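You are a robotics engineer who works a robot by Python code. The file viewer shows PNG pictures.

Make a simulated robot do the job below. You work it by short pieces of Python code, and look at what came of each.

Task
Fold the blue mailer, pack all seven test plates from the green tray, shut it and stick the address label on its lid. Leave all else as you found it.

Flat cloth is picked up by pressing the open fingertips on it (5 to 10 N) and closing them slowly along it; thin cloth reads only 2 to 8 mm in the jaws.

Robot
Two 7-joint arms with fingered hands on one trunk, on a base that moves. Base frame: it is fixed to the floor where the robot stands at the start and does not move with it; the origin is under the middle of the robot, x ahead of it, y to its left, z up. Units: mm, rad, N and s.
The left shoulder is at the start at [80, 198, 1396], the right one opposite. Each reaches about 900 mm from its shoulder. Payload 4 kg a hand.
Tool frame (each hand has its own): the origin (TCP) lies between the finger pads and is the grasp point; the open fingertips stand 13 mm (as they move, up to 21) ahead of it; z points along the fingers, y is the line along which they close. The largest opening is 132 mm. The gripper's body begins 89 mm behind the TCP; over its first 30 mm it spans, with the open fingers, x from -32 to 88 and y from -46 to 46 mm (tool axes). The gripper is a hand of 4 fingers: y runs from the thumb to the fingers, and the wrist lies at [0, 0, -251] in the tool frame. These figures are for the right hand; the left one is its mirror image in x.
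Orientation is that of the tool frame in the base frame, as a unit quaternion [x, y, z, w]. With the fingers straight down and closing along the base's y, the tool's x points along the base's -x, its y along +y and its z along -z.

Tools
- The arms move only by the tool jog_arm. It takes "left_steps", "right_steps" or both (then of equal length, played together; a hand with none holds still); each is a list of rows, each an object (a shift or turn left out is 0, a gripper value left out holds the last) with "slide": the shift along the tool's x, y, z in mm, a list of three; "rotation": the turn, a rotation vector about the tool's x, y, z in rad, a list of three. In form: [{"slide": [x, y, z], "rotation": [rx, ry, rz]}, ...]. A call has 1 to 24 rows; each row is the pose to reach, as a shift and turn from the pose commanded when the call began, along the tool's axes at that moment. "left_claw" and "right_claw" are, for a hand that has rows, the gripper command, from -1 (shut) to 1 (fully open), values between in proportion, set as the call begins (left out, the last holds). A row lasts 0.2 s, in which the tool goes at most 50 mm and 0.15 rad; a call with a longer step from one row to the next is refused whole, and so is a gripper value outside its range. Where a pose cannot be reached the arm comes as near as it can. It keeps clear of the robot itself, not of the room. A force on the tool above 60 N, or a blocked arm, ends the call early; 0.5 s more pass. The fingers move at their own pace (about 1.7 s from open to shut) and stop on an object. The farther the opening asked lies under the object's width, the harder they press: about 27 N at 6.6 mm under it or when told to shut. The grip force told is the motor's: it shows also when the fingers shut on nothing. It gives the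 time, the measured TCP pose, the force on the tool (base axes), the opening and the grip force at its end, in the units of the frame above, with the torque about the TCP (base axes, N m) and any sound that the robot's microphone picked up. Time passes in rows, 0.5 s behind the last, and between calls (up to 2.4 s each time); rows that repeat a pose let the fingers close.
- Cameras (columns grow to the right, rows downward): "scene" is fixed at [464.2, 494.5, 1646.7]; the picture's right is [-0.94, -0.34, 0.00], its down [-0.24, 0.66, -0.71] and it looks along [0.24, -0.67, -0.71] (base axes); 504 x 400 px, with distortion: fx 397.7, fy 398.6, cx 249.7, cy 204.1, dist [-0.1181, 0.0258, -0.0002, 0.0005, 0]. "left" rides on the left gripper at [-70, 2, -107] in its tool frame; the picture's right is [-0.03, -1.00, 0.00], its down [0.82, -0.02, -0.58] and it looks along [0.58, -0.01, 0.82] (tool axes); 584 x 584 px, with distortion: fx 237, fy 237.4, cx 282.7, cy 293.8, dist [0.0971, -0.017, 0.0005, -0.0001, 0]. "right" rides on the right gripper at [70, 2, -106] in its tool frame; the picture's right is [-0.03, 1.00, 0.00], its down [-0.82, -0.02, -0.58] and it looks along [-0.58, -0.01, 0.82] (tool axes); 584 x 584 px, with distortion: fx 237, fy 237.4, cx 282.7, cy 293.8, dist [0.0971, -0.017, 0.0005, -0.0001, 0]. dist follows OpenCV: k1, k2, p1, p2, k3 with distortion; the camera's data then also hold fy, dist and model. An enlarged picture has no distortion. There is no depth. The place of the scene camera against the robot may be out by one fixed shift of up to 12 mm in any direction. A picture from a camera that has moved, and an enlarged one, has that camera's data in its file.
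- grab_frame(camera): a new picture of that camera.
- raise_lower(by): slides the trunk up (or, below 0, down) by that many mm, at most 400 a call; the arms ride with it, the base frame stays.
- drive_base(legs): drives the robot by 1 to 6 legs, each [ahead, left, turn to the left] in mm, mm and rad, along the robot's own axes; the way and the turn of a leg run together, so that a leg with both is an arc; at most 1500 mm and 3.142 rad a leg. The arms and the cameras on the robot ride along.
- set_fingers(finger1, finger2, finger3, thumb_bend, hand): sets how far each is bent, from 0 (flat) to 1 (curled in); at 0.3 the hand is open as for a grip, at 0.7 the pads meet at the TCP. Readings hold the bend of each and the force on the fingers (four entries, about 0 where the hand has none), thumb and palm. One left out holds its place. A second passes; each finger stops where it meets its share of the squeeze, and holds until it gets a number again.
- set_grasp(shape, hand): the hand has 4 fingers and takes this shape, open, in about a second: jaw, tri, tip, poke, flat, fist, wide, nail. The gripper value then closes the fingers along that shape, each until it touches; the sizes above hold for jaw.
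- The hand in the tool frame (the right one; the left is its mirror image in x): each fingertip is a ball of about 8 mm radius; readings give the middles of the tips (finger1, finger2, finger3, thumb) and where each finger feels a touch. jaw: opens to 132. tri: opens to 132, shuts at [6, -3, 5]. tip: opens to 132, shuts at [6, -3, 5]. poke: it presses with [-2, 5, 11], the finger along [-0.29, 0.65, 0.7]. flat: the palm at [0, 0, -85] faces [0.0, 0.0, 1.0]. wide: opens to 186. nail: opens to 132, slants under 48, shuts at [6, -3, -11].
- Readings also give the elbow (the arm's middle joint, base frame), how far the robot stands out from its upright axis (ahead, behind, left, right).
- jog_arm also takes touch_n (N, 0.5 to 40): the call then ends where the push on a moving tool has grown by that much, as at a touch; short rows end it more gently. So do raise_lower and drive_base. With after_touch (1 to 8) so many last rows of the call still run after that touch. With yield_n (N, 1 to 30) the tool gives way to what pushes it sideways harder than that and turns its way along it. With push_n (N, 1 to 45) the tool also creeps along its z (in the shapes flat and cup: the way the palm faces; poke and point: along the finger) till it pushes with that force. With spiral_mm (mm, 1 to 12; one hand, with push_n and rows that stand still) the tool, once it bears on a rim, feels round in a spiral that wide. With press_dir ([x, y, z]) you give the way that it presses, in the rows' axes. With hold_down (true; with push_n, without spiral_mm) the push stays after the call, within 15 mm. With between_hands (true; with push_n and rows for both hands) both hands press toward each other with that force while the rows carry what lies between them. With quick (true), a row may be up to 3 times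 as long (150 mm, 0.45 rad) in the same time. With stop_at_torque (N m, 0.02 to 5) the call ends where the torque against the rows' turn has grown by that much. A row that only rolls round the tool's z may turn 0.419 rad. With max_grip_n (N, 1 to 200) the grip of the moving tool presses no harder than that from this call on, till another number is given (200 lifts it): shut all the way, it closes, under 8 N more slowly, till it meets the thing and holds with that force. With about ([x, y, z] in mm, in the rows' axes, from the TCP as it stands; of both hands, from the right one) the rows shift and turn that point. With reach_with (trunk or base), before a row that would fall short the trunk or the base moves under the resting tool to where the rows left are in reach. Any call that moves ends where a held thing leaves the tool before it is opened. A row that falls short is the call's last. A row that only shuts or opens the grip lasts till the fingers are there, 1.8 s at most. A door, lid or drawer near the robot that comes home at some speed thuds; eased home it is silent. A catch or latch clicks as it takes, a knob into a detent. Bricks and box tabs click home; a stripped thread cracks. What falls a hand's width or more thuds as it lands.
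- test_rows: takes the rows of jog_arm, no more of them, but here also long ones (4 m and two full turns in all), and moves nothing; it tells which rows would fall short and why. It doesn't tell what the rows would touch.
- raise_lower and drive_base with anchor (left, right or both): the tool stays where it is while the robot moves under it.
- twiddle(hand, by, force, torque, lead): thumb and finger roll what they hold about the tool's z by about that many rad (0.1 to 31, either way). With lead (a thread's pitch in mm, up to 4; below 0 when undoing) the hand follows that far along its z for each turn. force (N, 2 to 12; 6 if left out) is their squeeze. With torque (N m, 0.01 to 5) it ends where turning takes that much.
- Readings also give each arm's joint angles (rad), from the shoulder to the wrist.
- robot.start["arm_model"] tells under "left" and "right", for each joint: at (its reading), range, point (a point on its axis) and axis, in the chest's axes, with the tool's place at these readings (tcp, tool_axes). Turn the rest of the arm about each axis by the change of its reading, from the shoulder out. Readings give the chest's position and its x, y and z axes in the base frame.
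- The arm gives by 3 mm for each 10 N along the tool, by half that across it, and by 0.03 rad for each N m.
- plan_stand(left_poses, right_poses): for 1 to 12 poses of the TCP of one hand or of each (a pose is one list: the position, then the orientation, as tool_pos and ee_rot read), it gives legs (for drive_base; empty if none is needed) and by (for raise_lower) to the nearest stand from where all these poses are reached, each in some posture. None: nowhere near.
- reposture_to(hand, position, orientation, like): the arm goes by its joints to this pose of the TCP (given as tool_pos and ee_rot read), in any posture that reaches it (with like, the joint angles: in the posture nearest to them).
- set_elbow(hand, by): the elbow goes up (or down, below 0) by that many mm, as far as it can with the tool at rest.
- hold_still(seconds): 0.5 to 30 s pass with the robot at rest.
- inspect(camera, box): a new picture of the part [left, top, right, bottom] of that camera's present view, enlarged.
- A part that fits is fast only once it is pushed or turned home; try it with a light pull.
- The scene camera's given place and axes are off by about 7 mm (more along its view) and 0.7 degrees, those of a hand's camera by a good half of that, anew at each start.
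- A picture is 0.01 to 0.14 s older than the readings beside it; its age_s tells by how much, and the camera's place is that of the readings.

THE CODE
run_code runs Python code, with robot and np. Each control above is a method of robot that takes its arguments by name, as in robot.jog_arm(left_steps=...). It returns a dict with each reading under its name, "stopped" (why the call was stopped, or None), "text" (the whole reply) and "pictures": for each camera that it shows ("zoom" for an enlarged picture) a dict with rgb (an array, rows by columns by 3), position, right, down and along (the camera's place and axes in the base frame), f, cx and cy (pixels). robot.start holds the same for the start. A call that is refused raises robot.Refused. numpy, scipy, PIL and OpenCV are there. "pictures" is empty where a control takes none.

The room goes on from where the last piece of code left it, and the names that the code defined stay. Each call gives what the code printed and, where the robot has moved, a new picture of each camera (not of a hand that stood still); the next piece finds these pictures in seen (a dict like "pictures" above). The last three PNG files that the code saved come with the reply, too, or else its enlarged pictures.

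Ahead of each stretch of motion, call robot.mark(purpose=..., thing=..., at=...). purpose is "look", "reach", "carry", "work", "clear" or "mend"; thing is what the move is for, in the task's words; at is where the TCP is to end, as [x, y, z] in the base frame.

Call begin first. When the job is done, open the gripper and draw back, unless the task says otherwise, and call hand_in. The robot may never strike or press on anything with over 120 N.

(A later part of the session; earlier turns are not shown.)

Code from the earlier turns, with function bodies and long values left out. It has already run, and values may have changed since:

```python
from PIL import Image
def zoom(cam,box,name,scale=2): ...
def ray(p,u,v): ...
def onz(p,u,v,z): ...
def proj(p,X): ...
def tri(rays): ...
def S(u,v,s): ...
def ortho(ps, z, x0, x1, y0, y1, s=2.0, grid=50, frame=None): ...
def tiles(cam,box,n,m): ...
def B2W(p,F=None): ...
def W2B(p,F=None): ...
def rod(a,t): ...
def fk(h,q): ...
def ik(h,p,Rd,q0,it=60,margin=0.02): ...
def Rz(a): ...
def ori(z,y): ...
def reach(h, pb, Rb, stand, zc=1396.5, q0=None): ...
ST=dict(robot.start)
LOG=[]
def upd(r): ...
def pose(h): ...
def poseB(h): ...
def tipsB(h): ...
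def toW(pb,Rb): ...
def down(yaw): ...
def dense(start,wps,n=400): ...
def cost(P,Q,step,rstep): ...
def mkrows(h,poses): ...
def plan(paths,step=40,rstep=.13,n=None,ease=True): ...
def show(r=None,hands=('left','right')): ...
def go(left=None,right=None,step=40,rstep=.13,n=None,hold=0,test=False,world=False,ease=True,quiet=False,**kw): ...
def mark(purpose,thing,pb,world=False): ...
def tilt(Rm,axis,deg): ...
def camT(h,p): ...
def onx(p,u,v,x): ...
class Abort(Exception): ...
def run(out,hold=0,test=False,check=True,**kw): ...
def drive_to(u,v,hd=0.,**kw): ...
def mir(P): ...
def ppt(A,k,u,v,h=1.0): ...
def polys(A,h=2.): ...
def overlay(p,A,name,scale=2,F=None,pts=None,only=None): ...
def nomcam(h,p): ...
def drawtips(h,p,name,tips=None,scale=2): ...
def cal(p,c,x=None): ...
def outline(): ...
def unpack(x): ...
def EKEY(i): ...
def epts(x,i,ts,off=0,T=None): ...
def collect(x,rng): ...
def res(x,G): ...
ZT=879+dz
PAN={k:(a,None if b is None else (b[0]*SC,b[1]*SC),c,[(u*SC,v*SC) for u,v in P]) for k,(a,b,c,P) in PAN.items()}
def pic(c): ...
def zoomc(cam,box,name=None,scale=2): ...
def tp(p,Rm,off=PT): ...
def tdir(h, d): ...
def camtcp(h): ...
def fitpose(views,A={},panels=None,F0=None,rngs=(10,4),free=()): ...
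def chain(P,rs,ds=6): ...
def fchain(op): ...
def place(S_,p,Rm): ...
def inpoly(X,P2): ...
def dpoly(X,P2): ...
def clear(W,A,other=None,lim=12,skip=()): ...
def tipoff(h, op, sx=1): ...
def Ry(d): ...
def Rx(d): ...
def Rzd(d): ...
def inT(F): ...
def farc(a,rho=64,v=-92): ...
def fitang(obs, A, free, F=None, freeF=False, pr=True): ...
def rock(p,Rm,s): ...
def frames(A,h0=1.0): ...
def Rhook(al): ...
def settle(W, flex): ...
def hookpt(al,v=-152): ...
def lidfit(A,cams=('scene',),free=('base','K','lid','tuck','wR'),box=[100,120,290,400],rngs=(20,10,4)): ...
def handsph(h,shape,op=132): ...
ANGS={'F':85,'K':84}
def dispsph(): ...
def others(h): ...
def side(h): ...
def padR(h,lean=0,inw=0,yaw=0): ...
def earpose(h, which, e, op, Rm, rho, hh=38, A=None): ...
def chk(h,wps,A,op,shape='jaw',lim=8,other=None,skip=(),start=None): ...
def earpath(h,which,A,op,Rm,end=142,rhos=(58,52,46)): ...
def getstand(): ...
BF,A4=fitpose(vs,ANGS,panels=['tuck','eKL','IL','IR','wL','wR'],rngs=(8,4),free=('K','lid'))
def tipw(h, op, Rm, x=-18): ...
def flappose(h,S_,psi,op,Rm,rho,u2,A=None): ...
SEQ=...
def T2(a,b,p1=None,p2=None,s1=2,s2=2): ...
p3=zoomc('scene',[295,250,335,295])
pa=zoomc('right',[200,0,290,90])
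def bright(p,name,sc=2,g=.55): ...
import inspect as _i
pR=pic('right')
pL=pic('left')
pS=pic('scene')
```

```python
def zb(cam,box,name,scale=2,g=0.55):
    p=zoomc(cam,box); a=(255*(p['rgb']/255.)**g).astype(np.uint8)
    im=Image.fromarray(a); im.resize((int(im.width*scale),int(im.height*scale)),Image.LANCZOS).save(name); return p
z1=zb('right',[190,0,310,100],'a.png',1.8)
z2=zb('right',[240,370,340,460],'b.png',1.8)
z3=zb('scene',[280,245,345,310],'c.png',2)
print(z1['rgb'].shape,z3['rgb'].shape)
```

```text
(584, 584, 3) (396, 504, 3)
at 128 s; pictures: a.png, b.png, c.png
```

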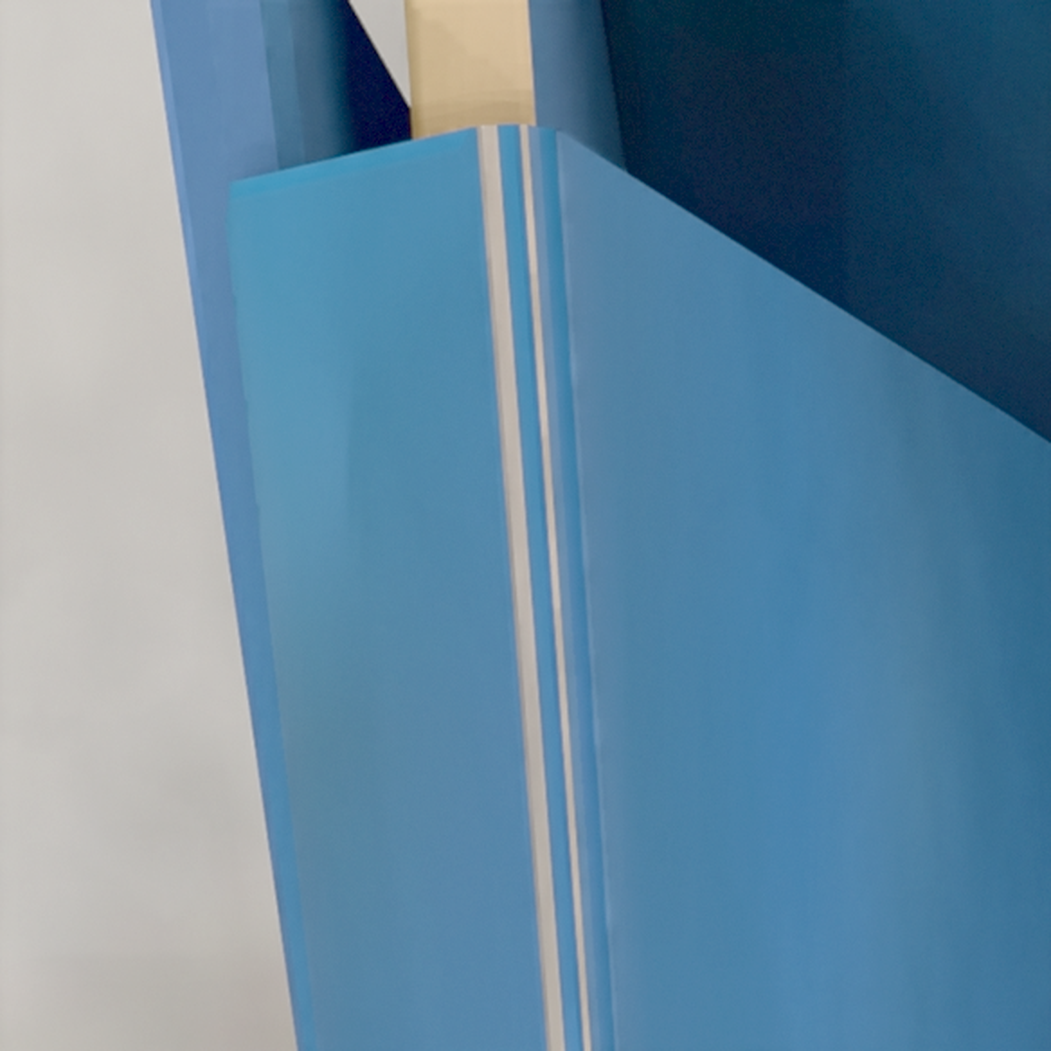

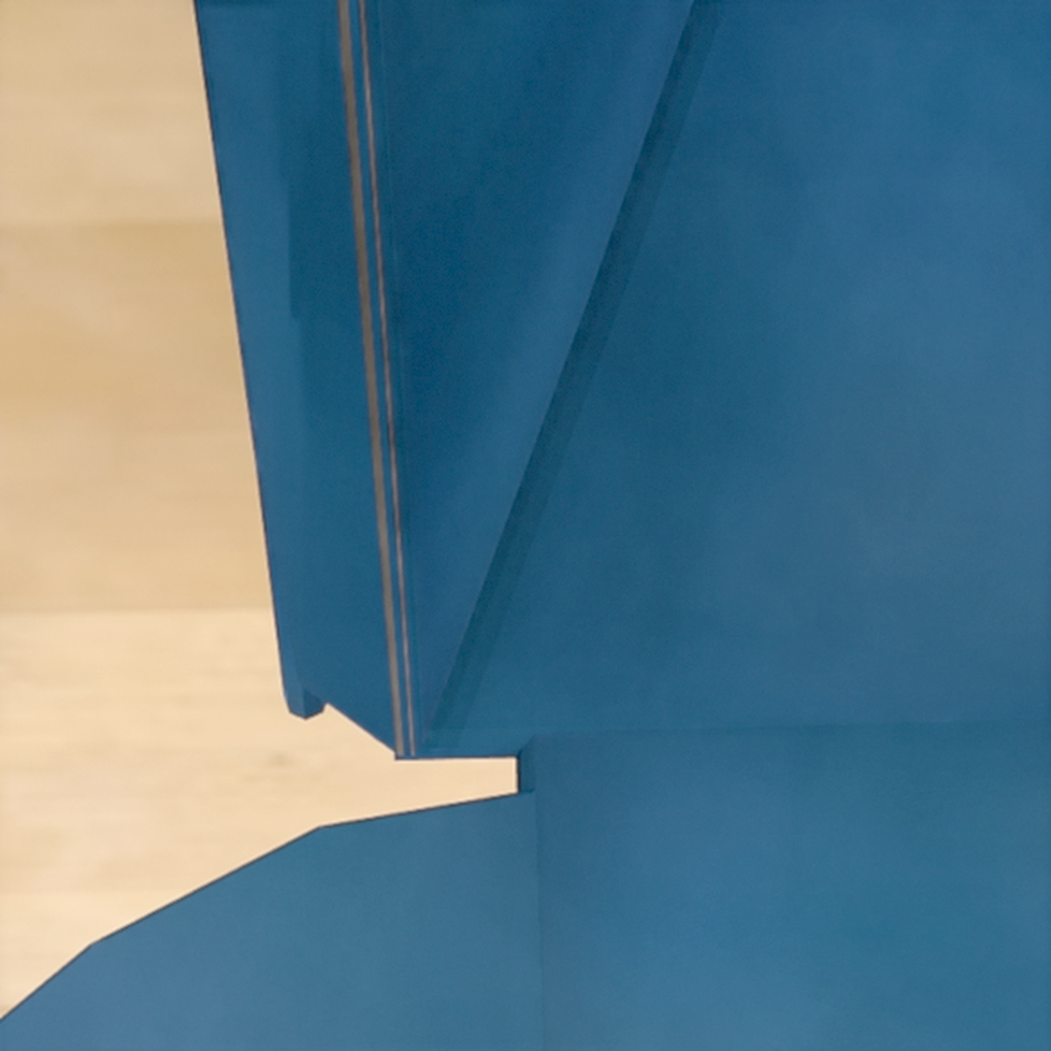

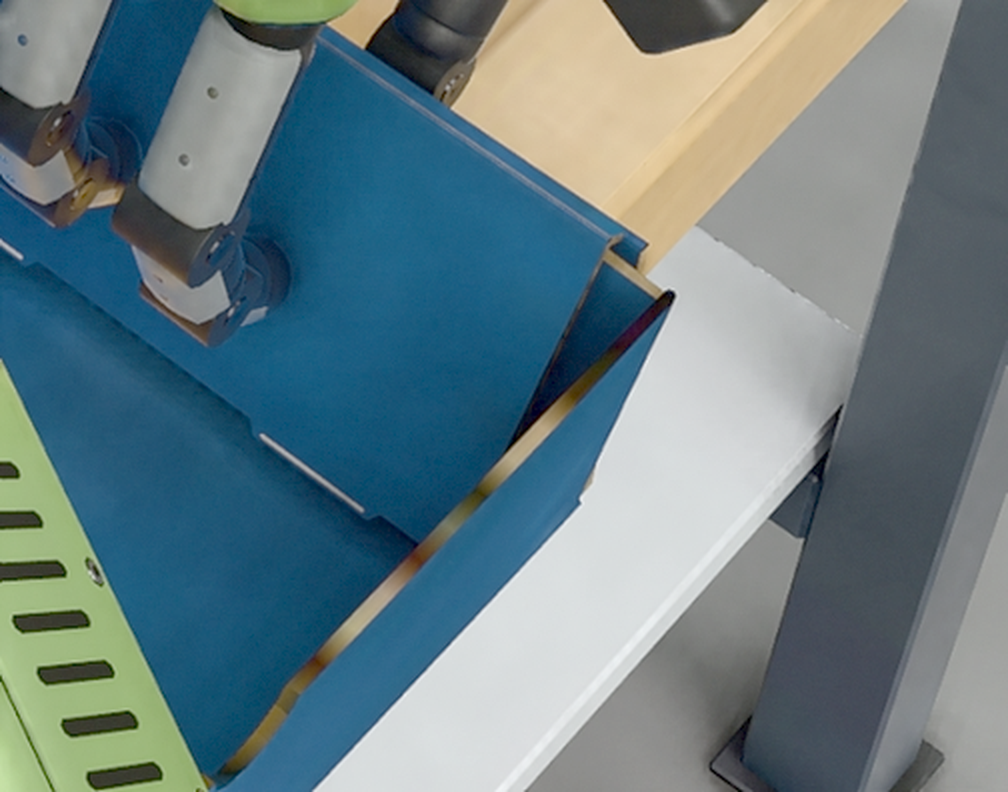

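```python
print(type(LOG),len(LOG),type(LOG[-1]))
for r in LOG[-12:]:
    if isinstance(r,dict) and 'right_tool_pos' in r:
        print(r.get('time'),W2B(np.array(r['right_tool_pos'])).round(1),'F',(Rz(-BF[1])@r['right_force']).round(1),'op',r['right_opening'],'g',r['right_gripper_force'],r['right_finger forces'],r.get('right_touch'),'L',(Rz(-BF[1])@r['left_force']).round(1))
    else: print(str(r)[:300])
```

```text
<class 'list'> 62 <class 'dict'>
104.4 [ -32.9 -282.2   45.5] F [-0.2  0.   0. ] op 132.3 g 0.2 [0.1, 0.0, 0.0, 0.1, 0.0, 0.1] None L [-0.6  2.9 18.3]
106.7 [-117.7 -283.2   44.6] F [-0.4  0.6  0.3] op 132.3 g 0.1 [0.1, 0.1, 0.0, 0.0, 0.1, 0.1] None L [ 0.6  0.8 17.4]
109.5 [ -29.3 -165.1   49.3] F [ 0.5 -1.5  0.4] op 132.8 g 0.0 [1.4, 0.0, 0.1, 0.0, 0.1, 0.0] [[23.5, 82.1, 2.2], None, None, None] L [-1.7  1.1 20.7]
111.4 [ -50.8 -300.3   39.9] F [-0.8 -0.2  0.4] op 132.8 g 0.1 [0.0, 0.0, 0.1, 0.0, 0.0, 0.0] None L [-2.5  2.2 21. ]
113.1 [ -74.5 -402.2  -21.2] F [-0.3  0.5  0.4] op 185.8 g 0.0 [0.0, 0.0, 0.0, 0.0, 0.1, 0.0] None L [-1.6  0.2 20.1]
115.8 [  -9.8 -320.8   95.2] F [ 0.4 -0.3 -0.7] op 185.7 g 0.0 [0.1, 1.0, 0.0, 0.0, 0.0, 0.1] [None, [-23.5, 108.0, -17.9], None, None] L [-2.4  1.5 21. ]
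118.5 [   1.6 -122.4  117.6] F [-0.6 -3.7  1.1] op 53.0 g 0.0 [3.9, 0.0, 0.0, 0.1, 0.0, 0.0] [[23.0, 27.7, 12.9], None, None, None] L [-3.3  1.3 20.5]
120.5 [   0.7 -102.9   87.5] F [ 0.6 -2.1  4.4] op 57.7 g 0.0 [4.3, 0.0, 0.1, 0.0, 0.0, 0.0] [[23.2, 37.7, 13.9], None, None, None] L [-1.4  1.  20. ]
122.8 [   0.  -100.2   65.8] F [-0.2  1.7  1. ] op 51.2 g 0.0 [1.6, 0.1, 0.0, 0.1, 0.1, 0.0] [[19.3, 32.3, 11.3], None, None, None] L [-1.3  1.3 20.6]
123.9 [  -1.6 -104.2   52. ] F [0.8 0.1 3.2] op 37.1 g 6.6 [1.6, 2.5, 3.0, 0.1, 1.5, 0.0] [[19.2, 20.8, 8.0], [-18.1, 20.1, 8.8], [-18.3, -16.2, 3.8], [17.8, -16.4, 4.0]] L [-1.4  0.9 19.8]
125.9 [   0.5 -111.4   46. ] F [-5.7  8.5 21.6] op 28.6 g 20.1 [17.3, 21.7, 14.9, 0.0, 12.9, 0.1] [[18.4, 16.6, 4.6], [-17.4, 15.5, 6.9], [-18.7, -8.5, 1.6], [18.0, -8.8, 2.3]] L [ 1.6 -0.4 19.8]
127.6 [  -0.4 -113.1   48.1] F [ 0.4  7.9 -0.5] op 26.4 g 20.4 [13.9, 16.8, 13.0, 0.0, 10.1, 0.0] [[17.8, 16.6, 5.0], [-17.6, 15.8, 4.5], [-17.6, -9.0, 2.3], [18.5, -9.1, 3.2]] L [-0.7 -2.2 20. ]
at 128 s; pictures: none, as the robot has not moved
```

```python
def onu(p,px,s,u):
    c,d=ray(p,*S(*px,s)); c=W2B(c); d=Rz(-BF[1])@d; return c+d*(u-c[0])/d[0]
for px in [(232,185),(350,152),(480,127),(520,125),(560,130),(800,285),(1050,440)]:
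    print(px,onu(z1,px,1.8,-76).round(1))
print('cam',W2B(z1['position']).round(1))
for px in [(325,703),(395,755),(425,745),(440,700),(690,0)]:
    print(px,onu(z2,px,1.8,76).round(1))
z4=zb('scene',[313,257,329,273],'a.png',2)
z5=zb('right',[195,0,275,30],'b.png',2)
z6=zb('right',[310,110,370,210],'c.png',2,0.45)
```

```text
(232, 185) [ -76.  -124.7   65.1]
(350, 152) [ -76.  -121.3   68. ]
(480, 127) [ -76.  -118.    69.9]
(520, 125) [ -76. -117.   70.]
(560, 130) [ -76.  -116.1   69.5]
(800, 285) [ -76.  -110.4   51.3]
(1050, 440) [-76.  -99.8  19. ]
cam [ -62.2 -111.1  145.3]
(325, 703) [  76.  -119.8   86.7]
(395, 755) [  76.  -116.1   89.2]
(425, 745) [  76.  -114.6   88.8]
(440, 700) [  76.  -113.8   86.6]
(690, 0) [ 76.  -97.3  43.7]
at 128 s; pictures: a.png, b.png, c.png
```

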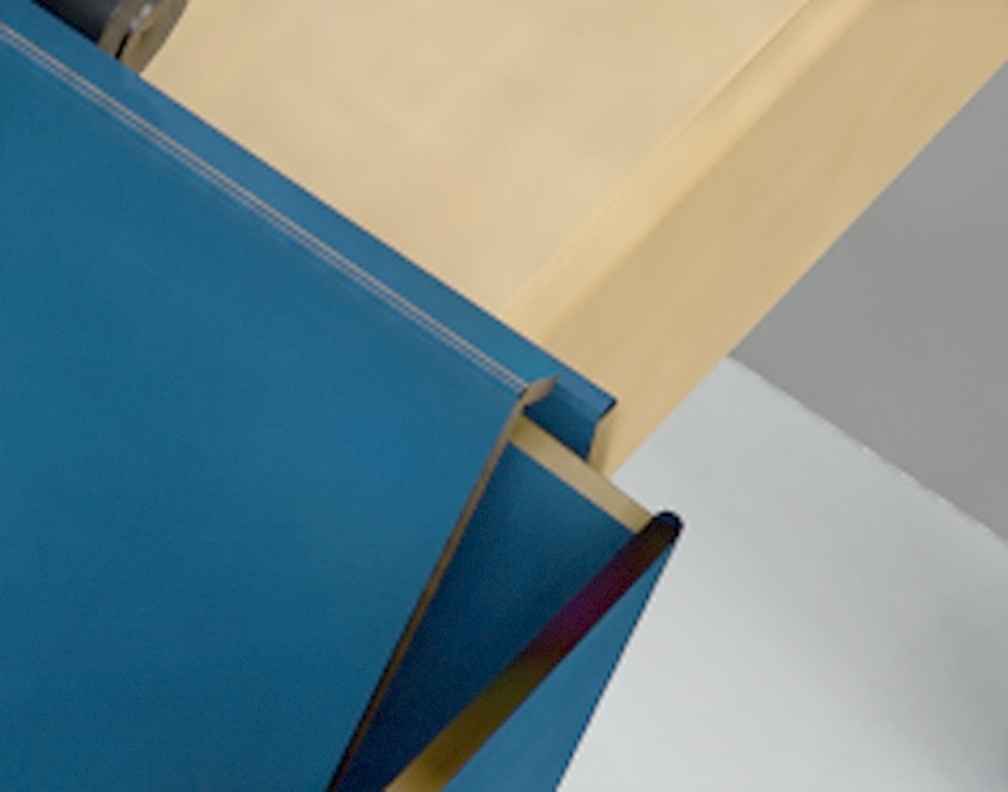

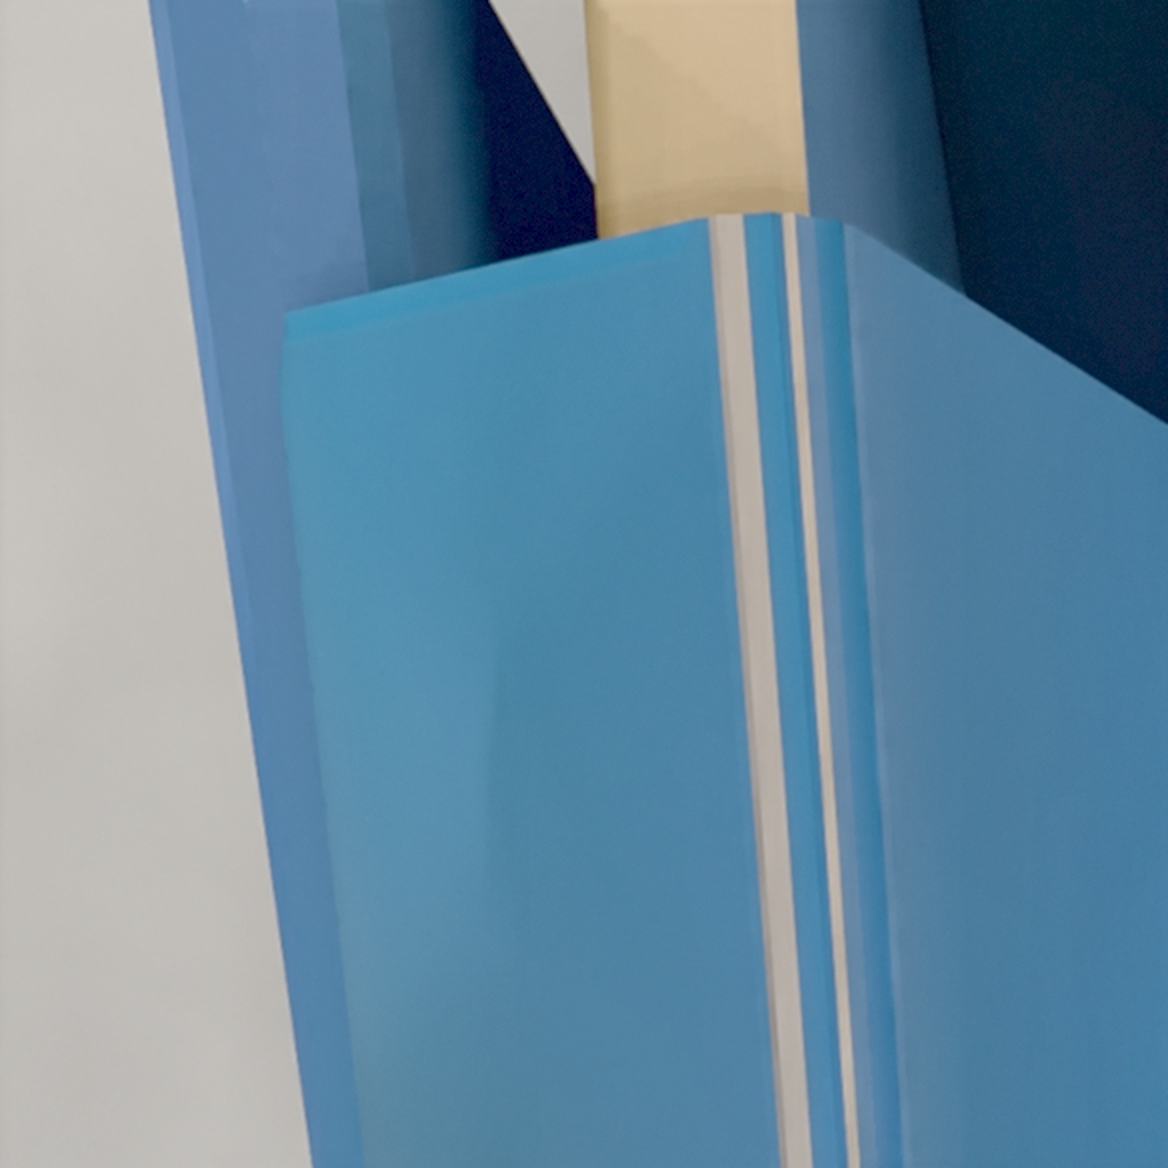

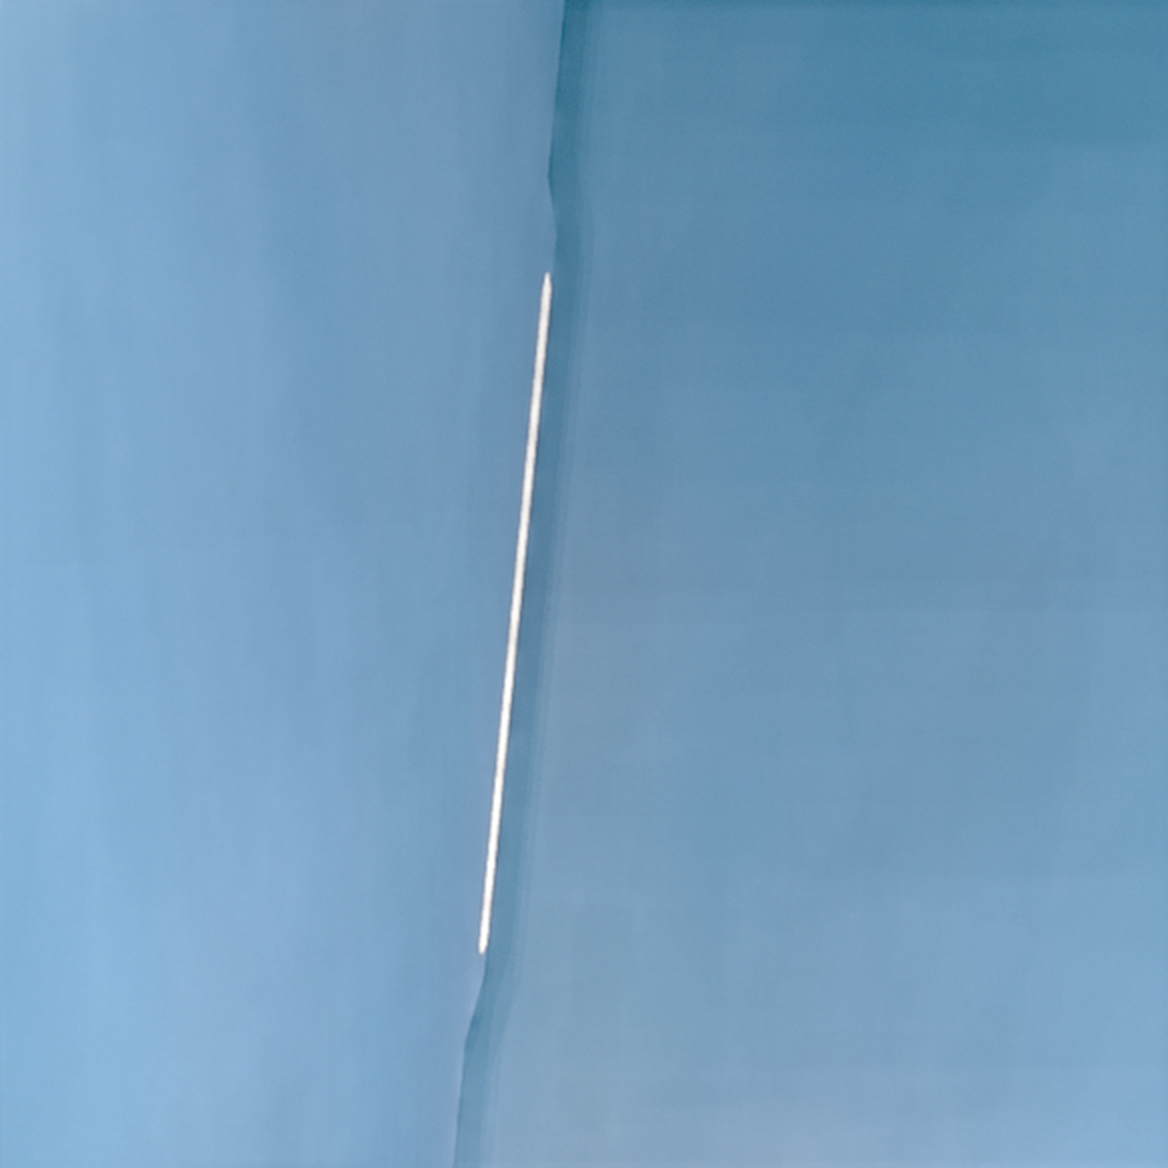

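```python
A=dict(ANGS)
fitang([(z4,(668,522),2,'F',(-158.9,-117.9,1.))],A,['F'])
fitang([(z3,(668,295),2,'F',(-158.9,-117.9,1.))],A,['F'])
fitang([(z2,(518,757),1.8,'K',(159.9,-109.5,1.))],A,['K'])
A.update(SR=87,rR=58,IR=104)
a,f=fitang([(z4,(612,402),2,'SR',(-79.9,-201.3,1.)),(z4,(524,398),2,'rR',(-76,-207.2,1.)),(z2,(305,712),1.8,'SR',(79.9,-201.3,1.)),(z2,(410,757),1.8,'rR',(76,-207.2,0.)),(z1,(520,125),1.8,'rR',(-76,-207.2,0.)),(z3,(365,512),2,'IR',(-54.3,-289.1,0.)),(z3,(260,435),2,'IR',(-28.6,-289.1,0.)),(z6,(548,275),2,'IR',(-54.3,-289.1,0.)),(z6,(483,950),2,'IR',(-28.6,-289.1,0.))],A,['SR','rR','IR'],freeF=True)
fitang([(z4,(668,522),2,'F',(-158.9,-117.9,1.))],a,['F'],F=f)
fitang([(z2,(518,757),1.8,'K',(159.9,-109.5,1.))],a,['K'],F=f)
zs=zoomc('scene',[130,140,350,400]);overlay(zs,a,'a.png',2.4,F=f)
overlay(pR,a,'b.png',2,F=f)
overlay(pL,a,'c.png',2,F=f)
```

```text
{'F': 83.9} res [0.1] 
{'F': 84.1} res [0.4] 
{'K': 70.4} res [0.1] 
{'SR': 90.0, 'rR': 57.7, 'IR': 101.1} res [1.5 1.1 1.6 1.6 1.3 1.  1.6 1.8 1. ] [ 1.  -2.1  3.2]
{'F': 82.5} res [1.4] 
{'K': 76.6} res [1.]
at 128 s; pictures: a.png, b.png, c.png
```

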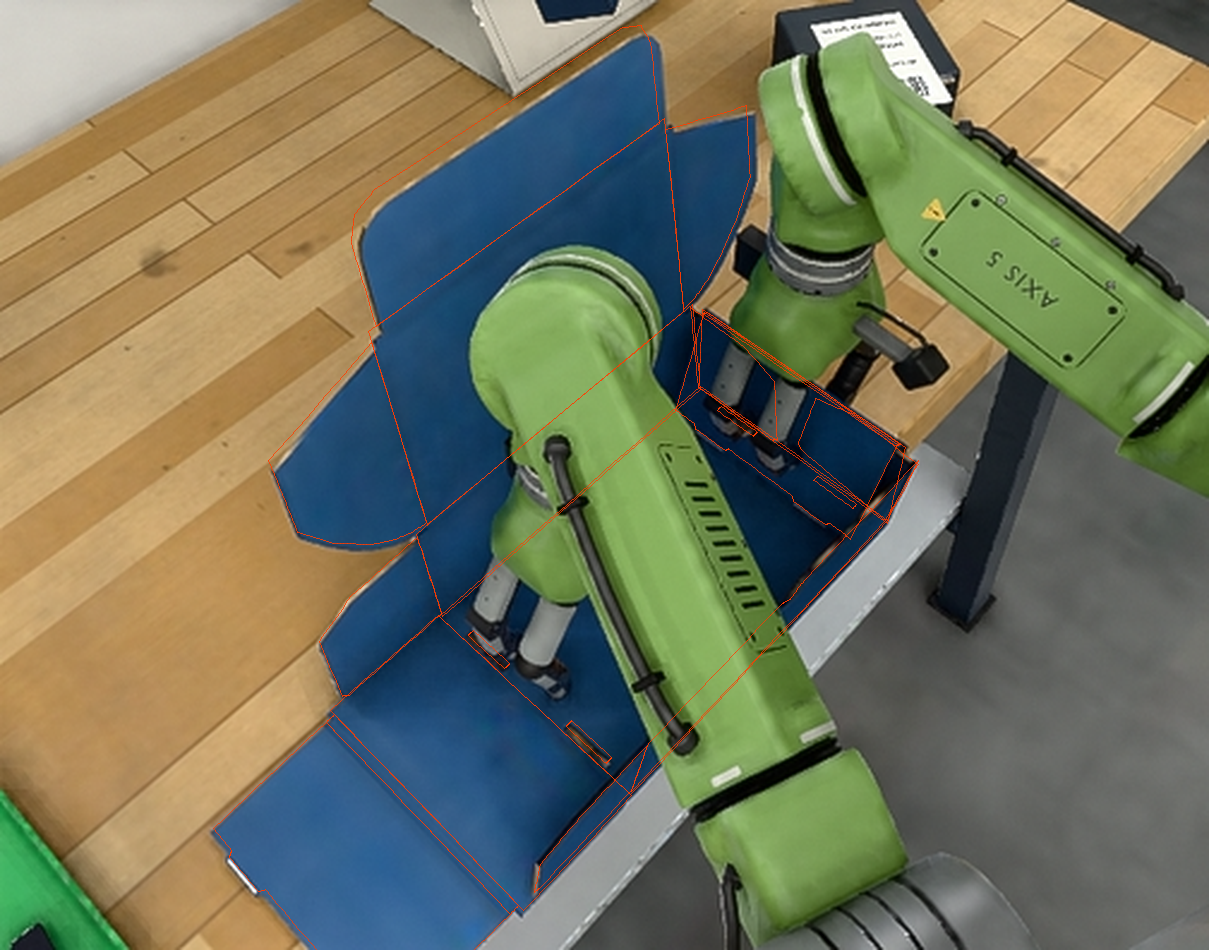

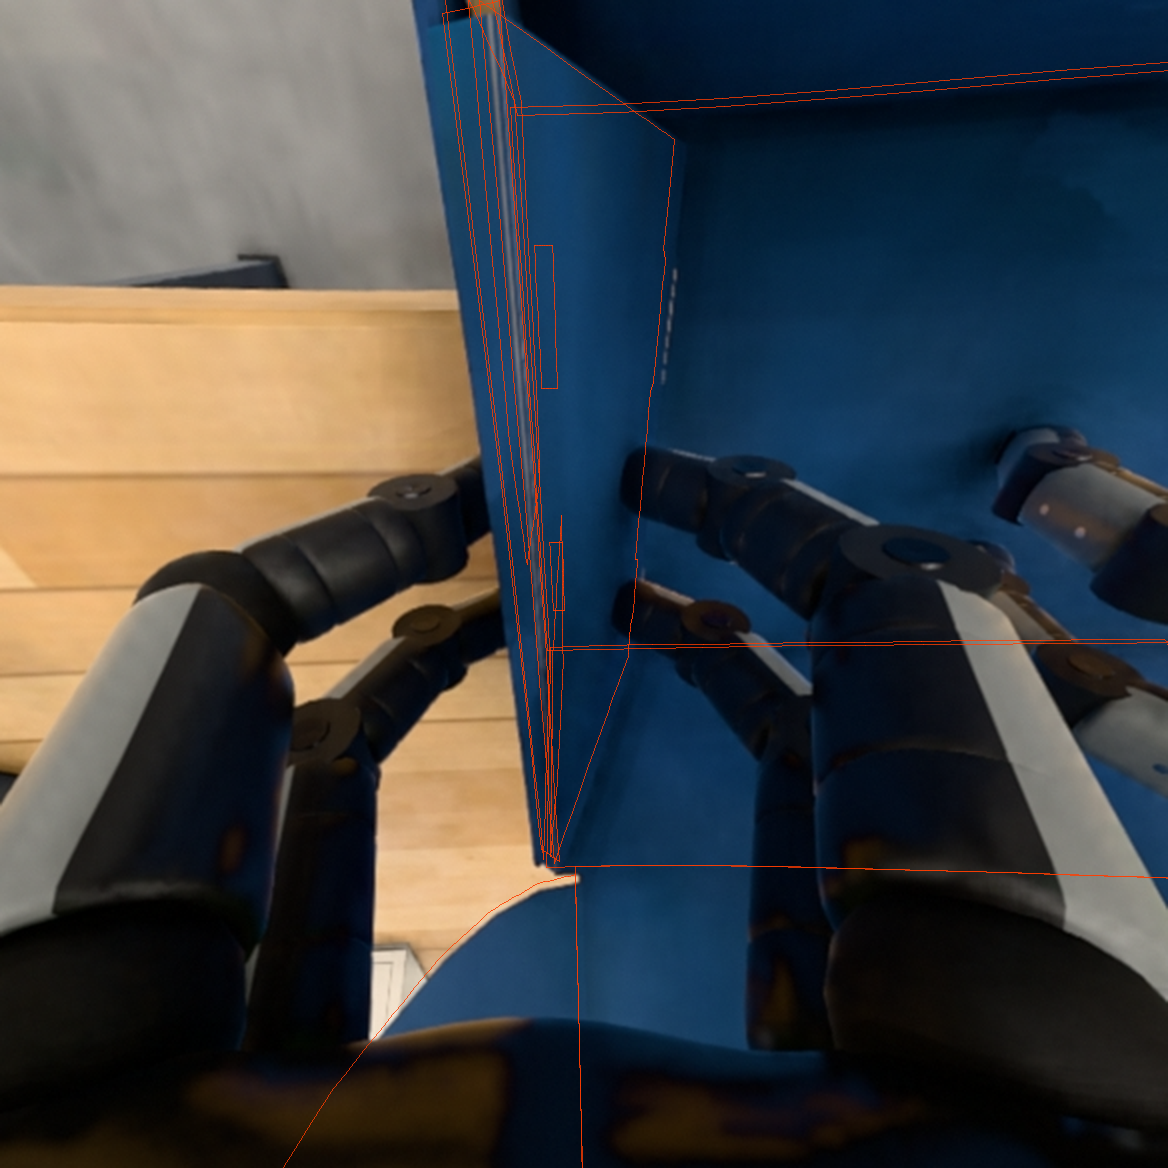

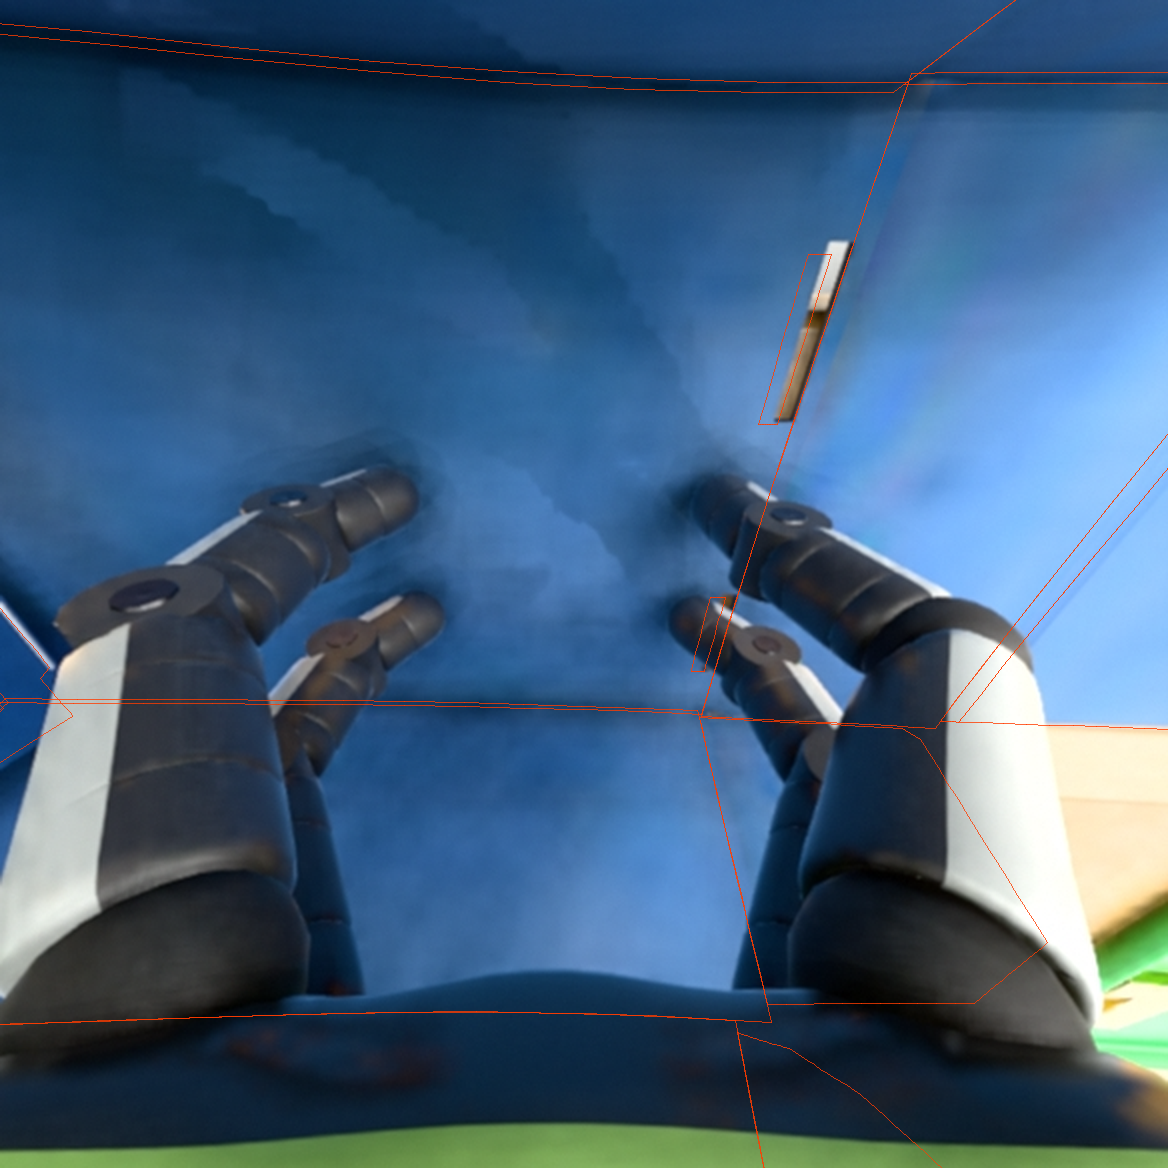

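```python
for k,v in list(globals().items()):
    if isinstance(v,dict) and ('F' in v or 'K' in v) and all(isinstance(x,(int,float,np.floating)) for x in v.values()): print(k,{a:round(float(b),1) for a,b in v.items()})
A=dict(F=83.8,K=83.3,eFR=92,eKR=94,SR=87.5,rR=58,IR=102)
zs=zoomc('scene',[150,275,200,340]);overlay(zs,A,'a.png',2)
zs2=zoomc('scene',[150,330,260,400]);overlay(zs2,A,'b.png',2)
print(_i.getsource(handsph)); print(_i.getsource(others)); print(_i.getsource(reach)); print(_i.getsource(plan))
```

```text
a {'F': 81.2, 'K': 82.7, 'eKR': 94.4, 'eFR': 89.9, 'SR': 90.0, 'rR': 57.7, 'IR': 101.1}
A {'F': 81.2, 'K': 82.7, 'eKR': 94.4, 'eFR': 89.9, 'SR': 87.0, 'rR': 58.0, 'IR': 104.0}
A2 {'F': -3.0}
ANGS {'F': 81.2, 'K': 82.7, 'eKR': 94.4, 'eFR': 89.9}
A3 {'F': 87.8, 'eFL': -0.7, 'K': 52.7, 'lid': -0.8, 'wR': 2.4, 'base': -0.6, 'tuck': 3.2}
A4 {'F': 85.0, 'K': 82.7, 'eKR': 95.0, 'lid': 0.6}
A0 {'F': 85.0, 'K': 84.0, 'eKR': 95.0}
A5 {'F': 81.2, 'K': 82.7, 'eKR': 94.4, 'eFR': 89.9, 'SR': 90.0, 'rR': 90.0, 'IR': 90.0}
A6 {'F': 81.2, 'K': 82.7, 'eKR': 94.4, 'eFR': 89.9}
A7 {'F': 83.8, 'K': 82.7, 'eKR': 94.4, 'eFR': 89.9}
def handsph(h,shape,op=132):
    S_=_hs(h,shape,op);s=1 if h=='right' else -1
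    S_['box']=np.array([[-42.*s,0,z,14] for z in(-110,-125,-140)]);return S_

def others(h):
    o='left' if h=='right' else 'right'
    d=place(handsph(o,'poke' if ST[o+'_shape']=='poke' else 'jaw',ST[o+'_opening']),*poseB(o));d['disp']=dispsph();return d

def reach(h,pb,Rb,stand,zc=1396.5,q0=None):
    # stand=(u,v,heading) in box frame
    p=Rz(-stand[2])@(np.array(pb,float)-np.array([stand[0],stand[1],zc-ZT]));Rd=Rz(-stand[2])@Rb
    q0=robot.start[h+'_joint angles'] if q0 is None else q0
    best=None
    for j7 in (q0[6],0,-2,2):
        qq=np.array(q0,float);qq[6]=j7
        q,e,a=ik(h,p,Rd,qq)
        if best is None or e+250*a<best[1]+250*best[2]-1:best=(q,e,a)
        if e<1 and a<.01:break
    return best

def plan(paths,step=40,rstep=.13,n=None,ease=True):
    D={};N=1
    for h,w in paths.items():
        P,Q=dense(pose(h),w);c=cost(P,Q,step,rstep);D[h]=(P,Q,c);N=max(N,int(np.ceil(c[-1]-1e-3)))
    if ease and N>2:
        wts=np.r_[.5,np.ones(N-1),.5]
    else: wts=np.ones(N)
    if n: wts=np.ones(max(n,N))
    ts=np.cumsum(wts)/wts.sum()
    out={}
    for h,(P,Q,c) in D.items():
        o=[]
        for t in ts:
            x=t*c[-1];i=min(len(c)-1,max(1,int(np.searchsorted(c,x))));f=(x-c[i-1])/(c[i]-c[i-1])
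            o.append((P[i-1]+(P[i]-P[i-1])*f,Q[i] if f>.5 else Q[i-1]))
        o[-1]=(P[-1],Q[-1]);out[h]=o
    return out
at 128 s; pictures: a.png, b.png
```

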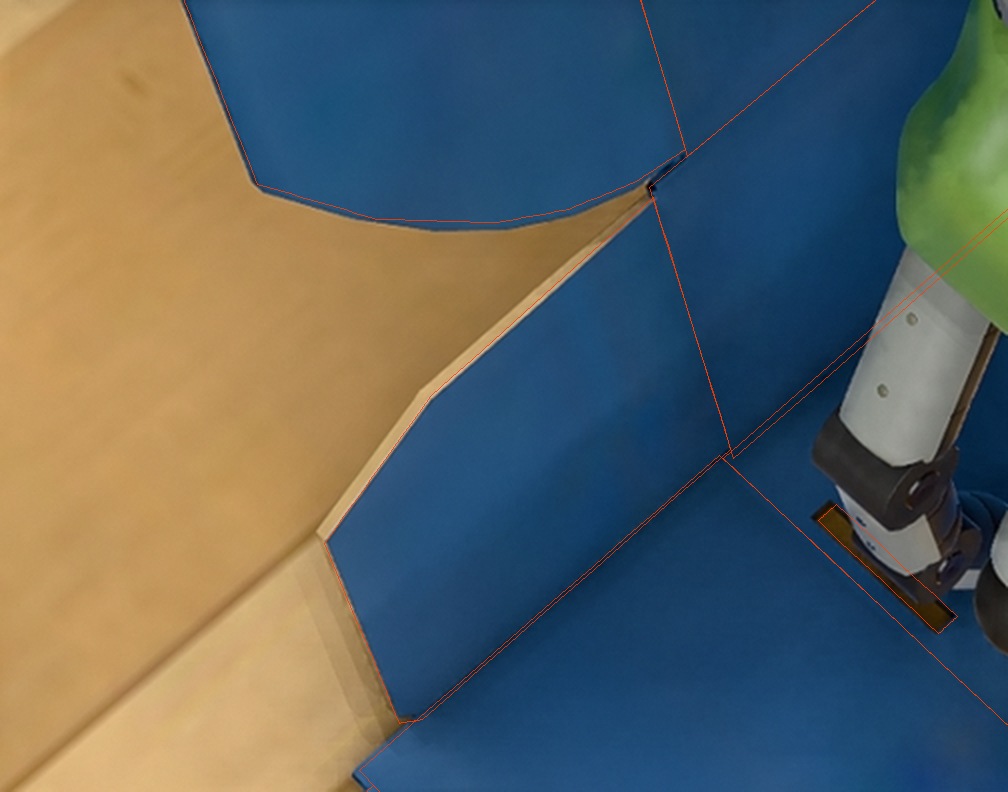

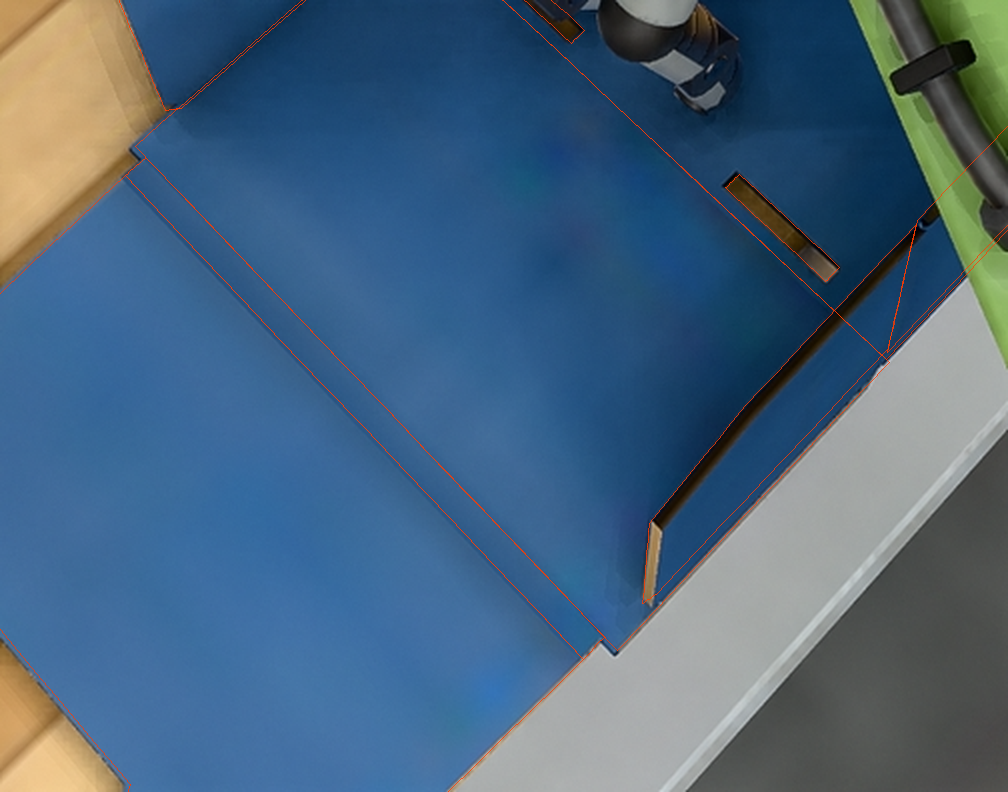

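```python
ANGS.update(F=83.8,K=83.3,eFR=92,eKR=94,SR=87.5,rR=58,IR=102)
zt=zoomc('scene',[0,280,130,400],'a.png',2)
for px in [(170,190),(560,700)]: pass
print('tray rim', [W2B(onz(pS,*S(*px,2.5),ZT+20)).round() for px in [(70,738),(275,998),(0,768)]])
h='left';RP=padR(h,10)
EK=earpath(h,'K',ANGS,134,RP,end=144)
for p,_ in EK: print(p.round(0),end=' ')
print()
wpK=[((12,70,45),down(270)),((12,190,58),padR(h,5)),((35,278,60),RP),((85,290,60),RP),((122,282,58),RP),((125,255,46),RP)]
chk(h,wpK,ANGS,134,start=(np.array([12,62,30.]),down(270)))
go(left=wpK+EK,test=True)
A1=dict(ANGS,eKL=94)
EF=earpath(h,'F',A1,134,RP,end=144,rhos=(58,48,44))
for p,_ in EF: print(p.round(0),end=' ')
```

```text
tray rim [array([370., 356.,  20.]), array([ 48., 351.,  20.]), array([387., 417.,  20.])]
[121. 251.  44.] [107. 253.  46.] [ 94. 252.  47.] [ 80. 247.  49.] [ 69. 241.  50.] [ 59. 232.  51.] [ 49. 222.  51.] [ 37. 210.  50.] [ 26. 198.  49.] [ 19. 188.  47.] [ 20. 177.  46.] [ 25. 168.  45.] [ 31. 161.  44.] 
closest: {'f1-eKL': (5, [125.0, 259.0, 48.0])}
TEST 15 rows: every row is in reach
[-110.  251.   39.] [-98. 250.  41.] [-87. 247.  42.] [-77. 242.  43.] [-68. 235.  44.] [-61. 227.  45.] [-53. 219.  46.] [-42. 209.  48.] [-30. 199.  50.] [-23. 190.  51.] [-23. 180.  51.] [-26. 171.  51.] [-32. 164.  50.]
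at 128 s; pictures: scene, a.png
```

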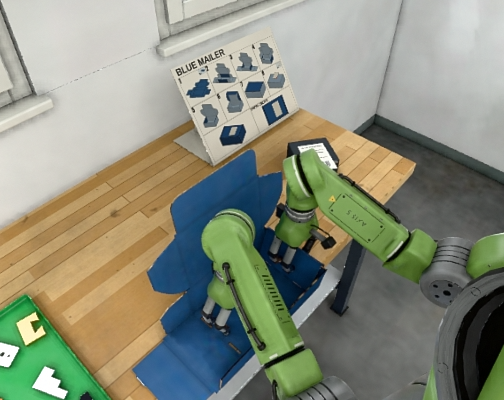

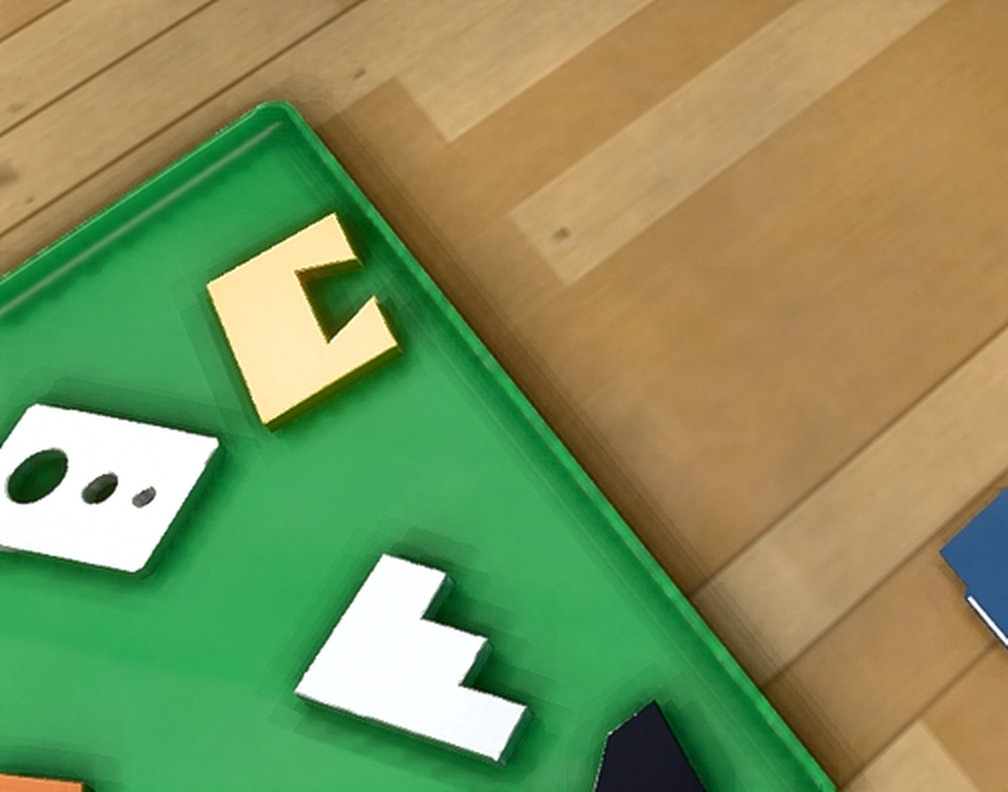

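```python
p,Rm=poseB('right')
mark('work','blue mailer: hold it down',p-[0,0,2])
r=upd(robot.jog_arm(right_steps=[{'slide':[0,0.7,0.5]},{'slide':[0,1,1]},{'slide':[0,1,1]}],push_n=16,hold_down=True));show(r)
mark('reach','left rear ear of the blue mailer',wpK[-1][0])
r=go(left=wpK,left_claw=2*134/186-1,step=45);show(None,('right',))
pl=pic('left')
```

```text
stopped: None | t 128.7
  > right joints allow a turn about the tool's z of: [2.269, -4.014]
left B [11.9 61.7 17.4] z [ 0.01 -0.01 -1.  ] y [ 0.01 -1.    0.01] F [ 1.7 -3.8 20.1] open 65.5 ff [8.4, 0.0, 12.1, 0.0, 0.2, 0.1] q [-0.37  0.06  0.37  1.47  2.24  2.4   1.04]
right B [   0.7 -114.    48.1] z [ 0.04  0.01 -1.  ] y [-0.    1.    0.01] F [-4.6  6.2 16.4] open 26.7 ff [16.9, 18.2, 14.8, 0.0, 12.7, 0.0] q [-0.18 -0.2   0.68  1.48  2.18  2.47  0.78]
stopped: None | t 131.6
  > left joints allow a turn about the tool's z of: [3.84, -2.269]
left B [124.1 255.8  32.3] z [ 0.16  0.01 -0.99] y [-0.   -1.   -0.01] F [ 0.9 -0.5 -0.1] open 131.7 ff [0.0, 0.0, 0.0, 0.0, 0.0, 0.0] q [0.09 0.23 0.32 1.32 2.42 2.12 0.75]
right B [   2.5 -114.4   47.2] z [ 0.04  0.   -1.  ] y [-0.  1.  0.] F [-5.2  2.2 16.3] open 26.7 ff [16.0, 17.8, 15.9, 0.0, 14.0, 0.0] q [-0.18 -0.2   0.68  1.47  2.17  2.48  0.78]
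at 132 s; pictures: scene, left
```

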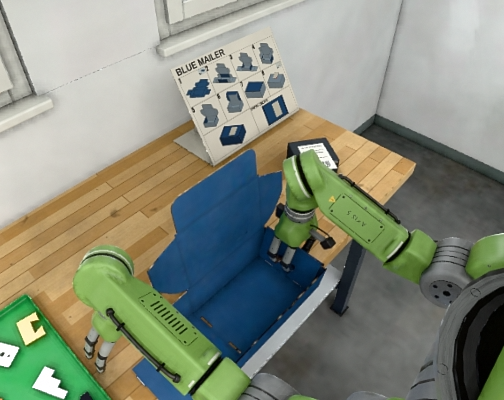

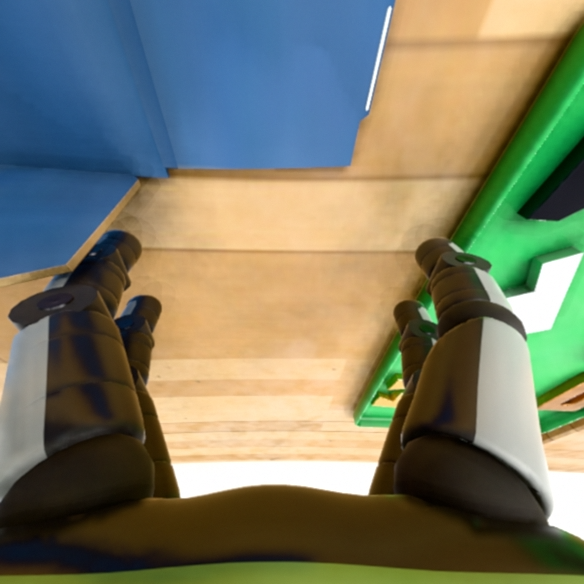

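```python
zs=zoomc('scene',[125,220,345,400]);overlay(zs,ANGS,'a.png',2.4)
overlay(pl,ANGS,'b.png',2)
print('tray rim', [W2B(onz(cal(seen['scene'],'scene'),*S(*px,1),ZT+20)).round() for px in [(28,295),(110,399)]])
```

```text
tray rim [array([369., 356.,  20.]), array([ 48., 351.,  20.])]
at 132 s; pictures: a.png, b.png
```

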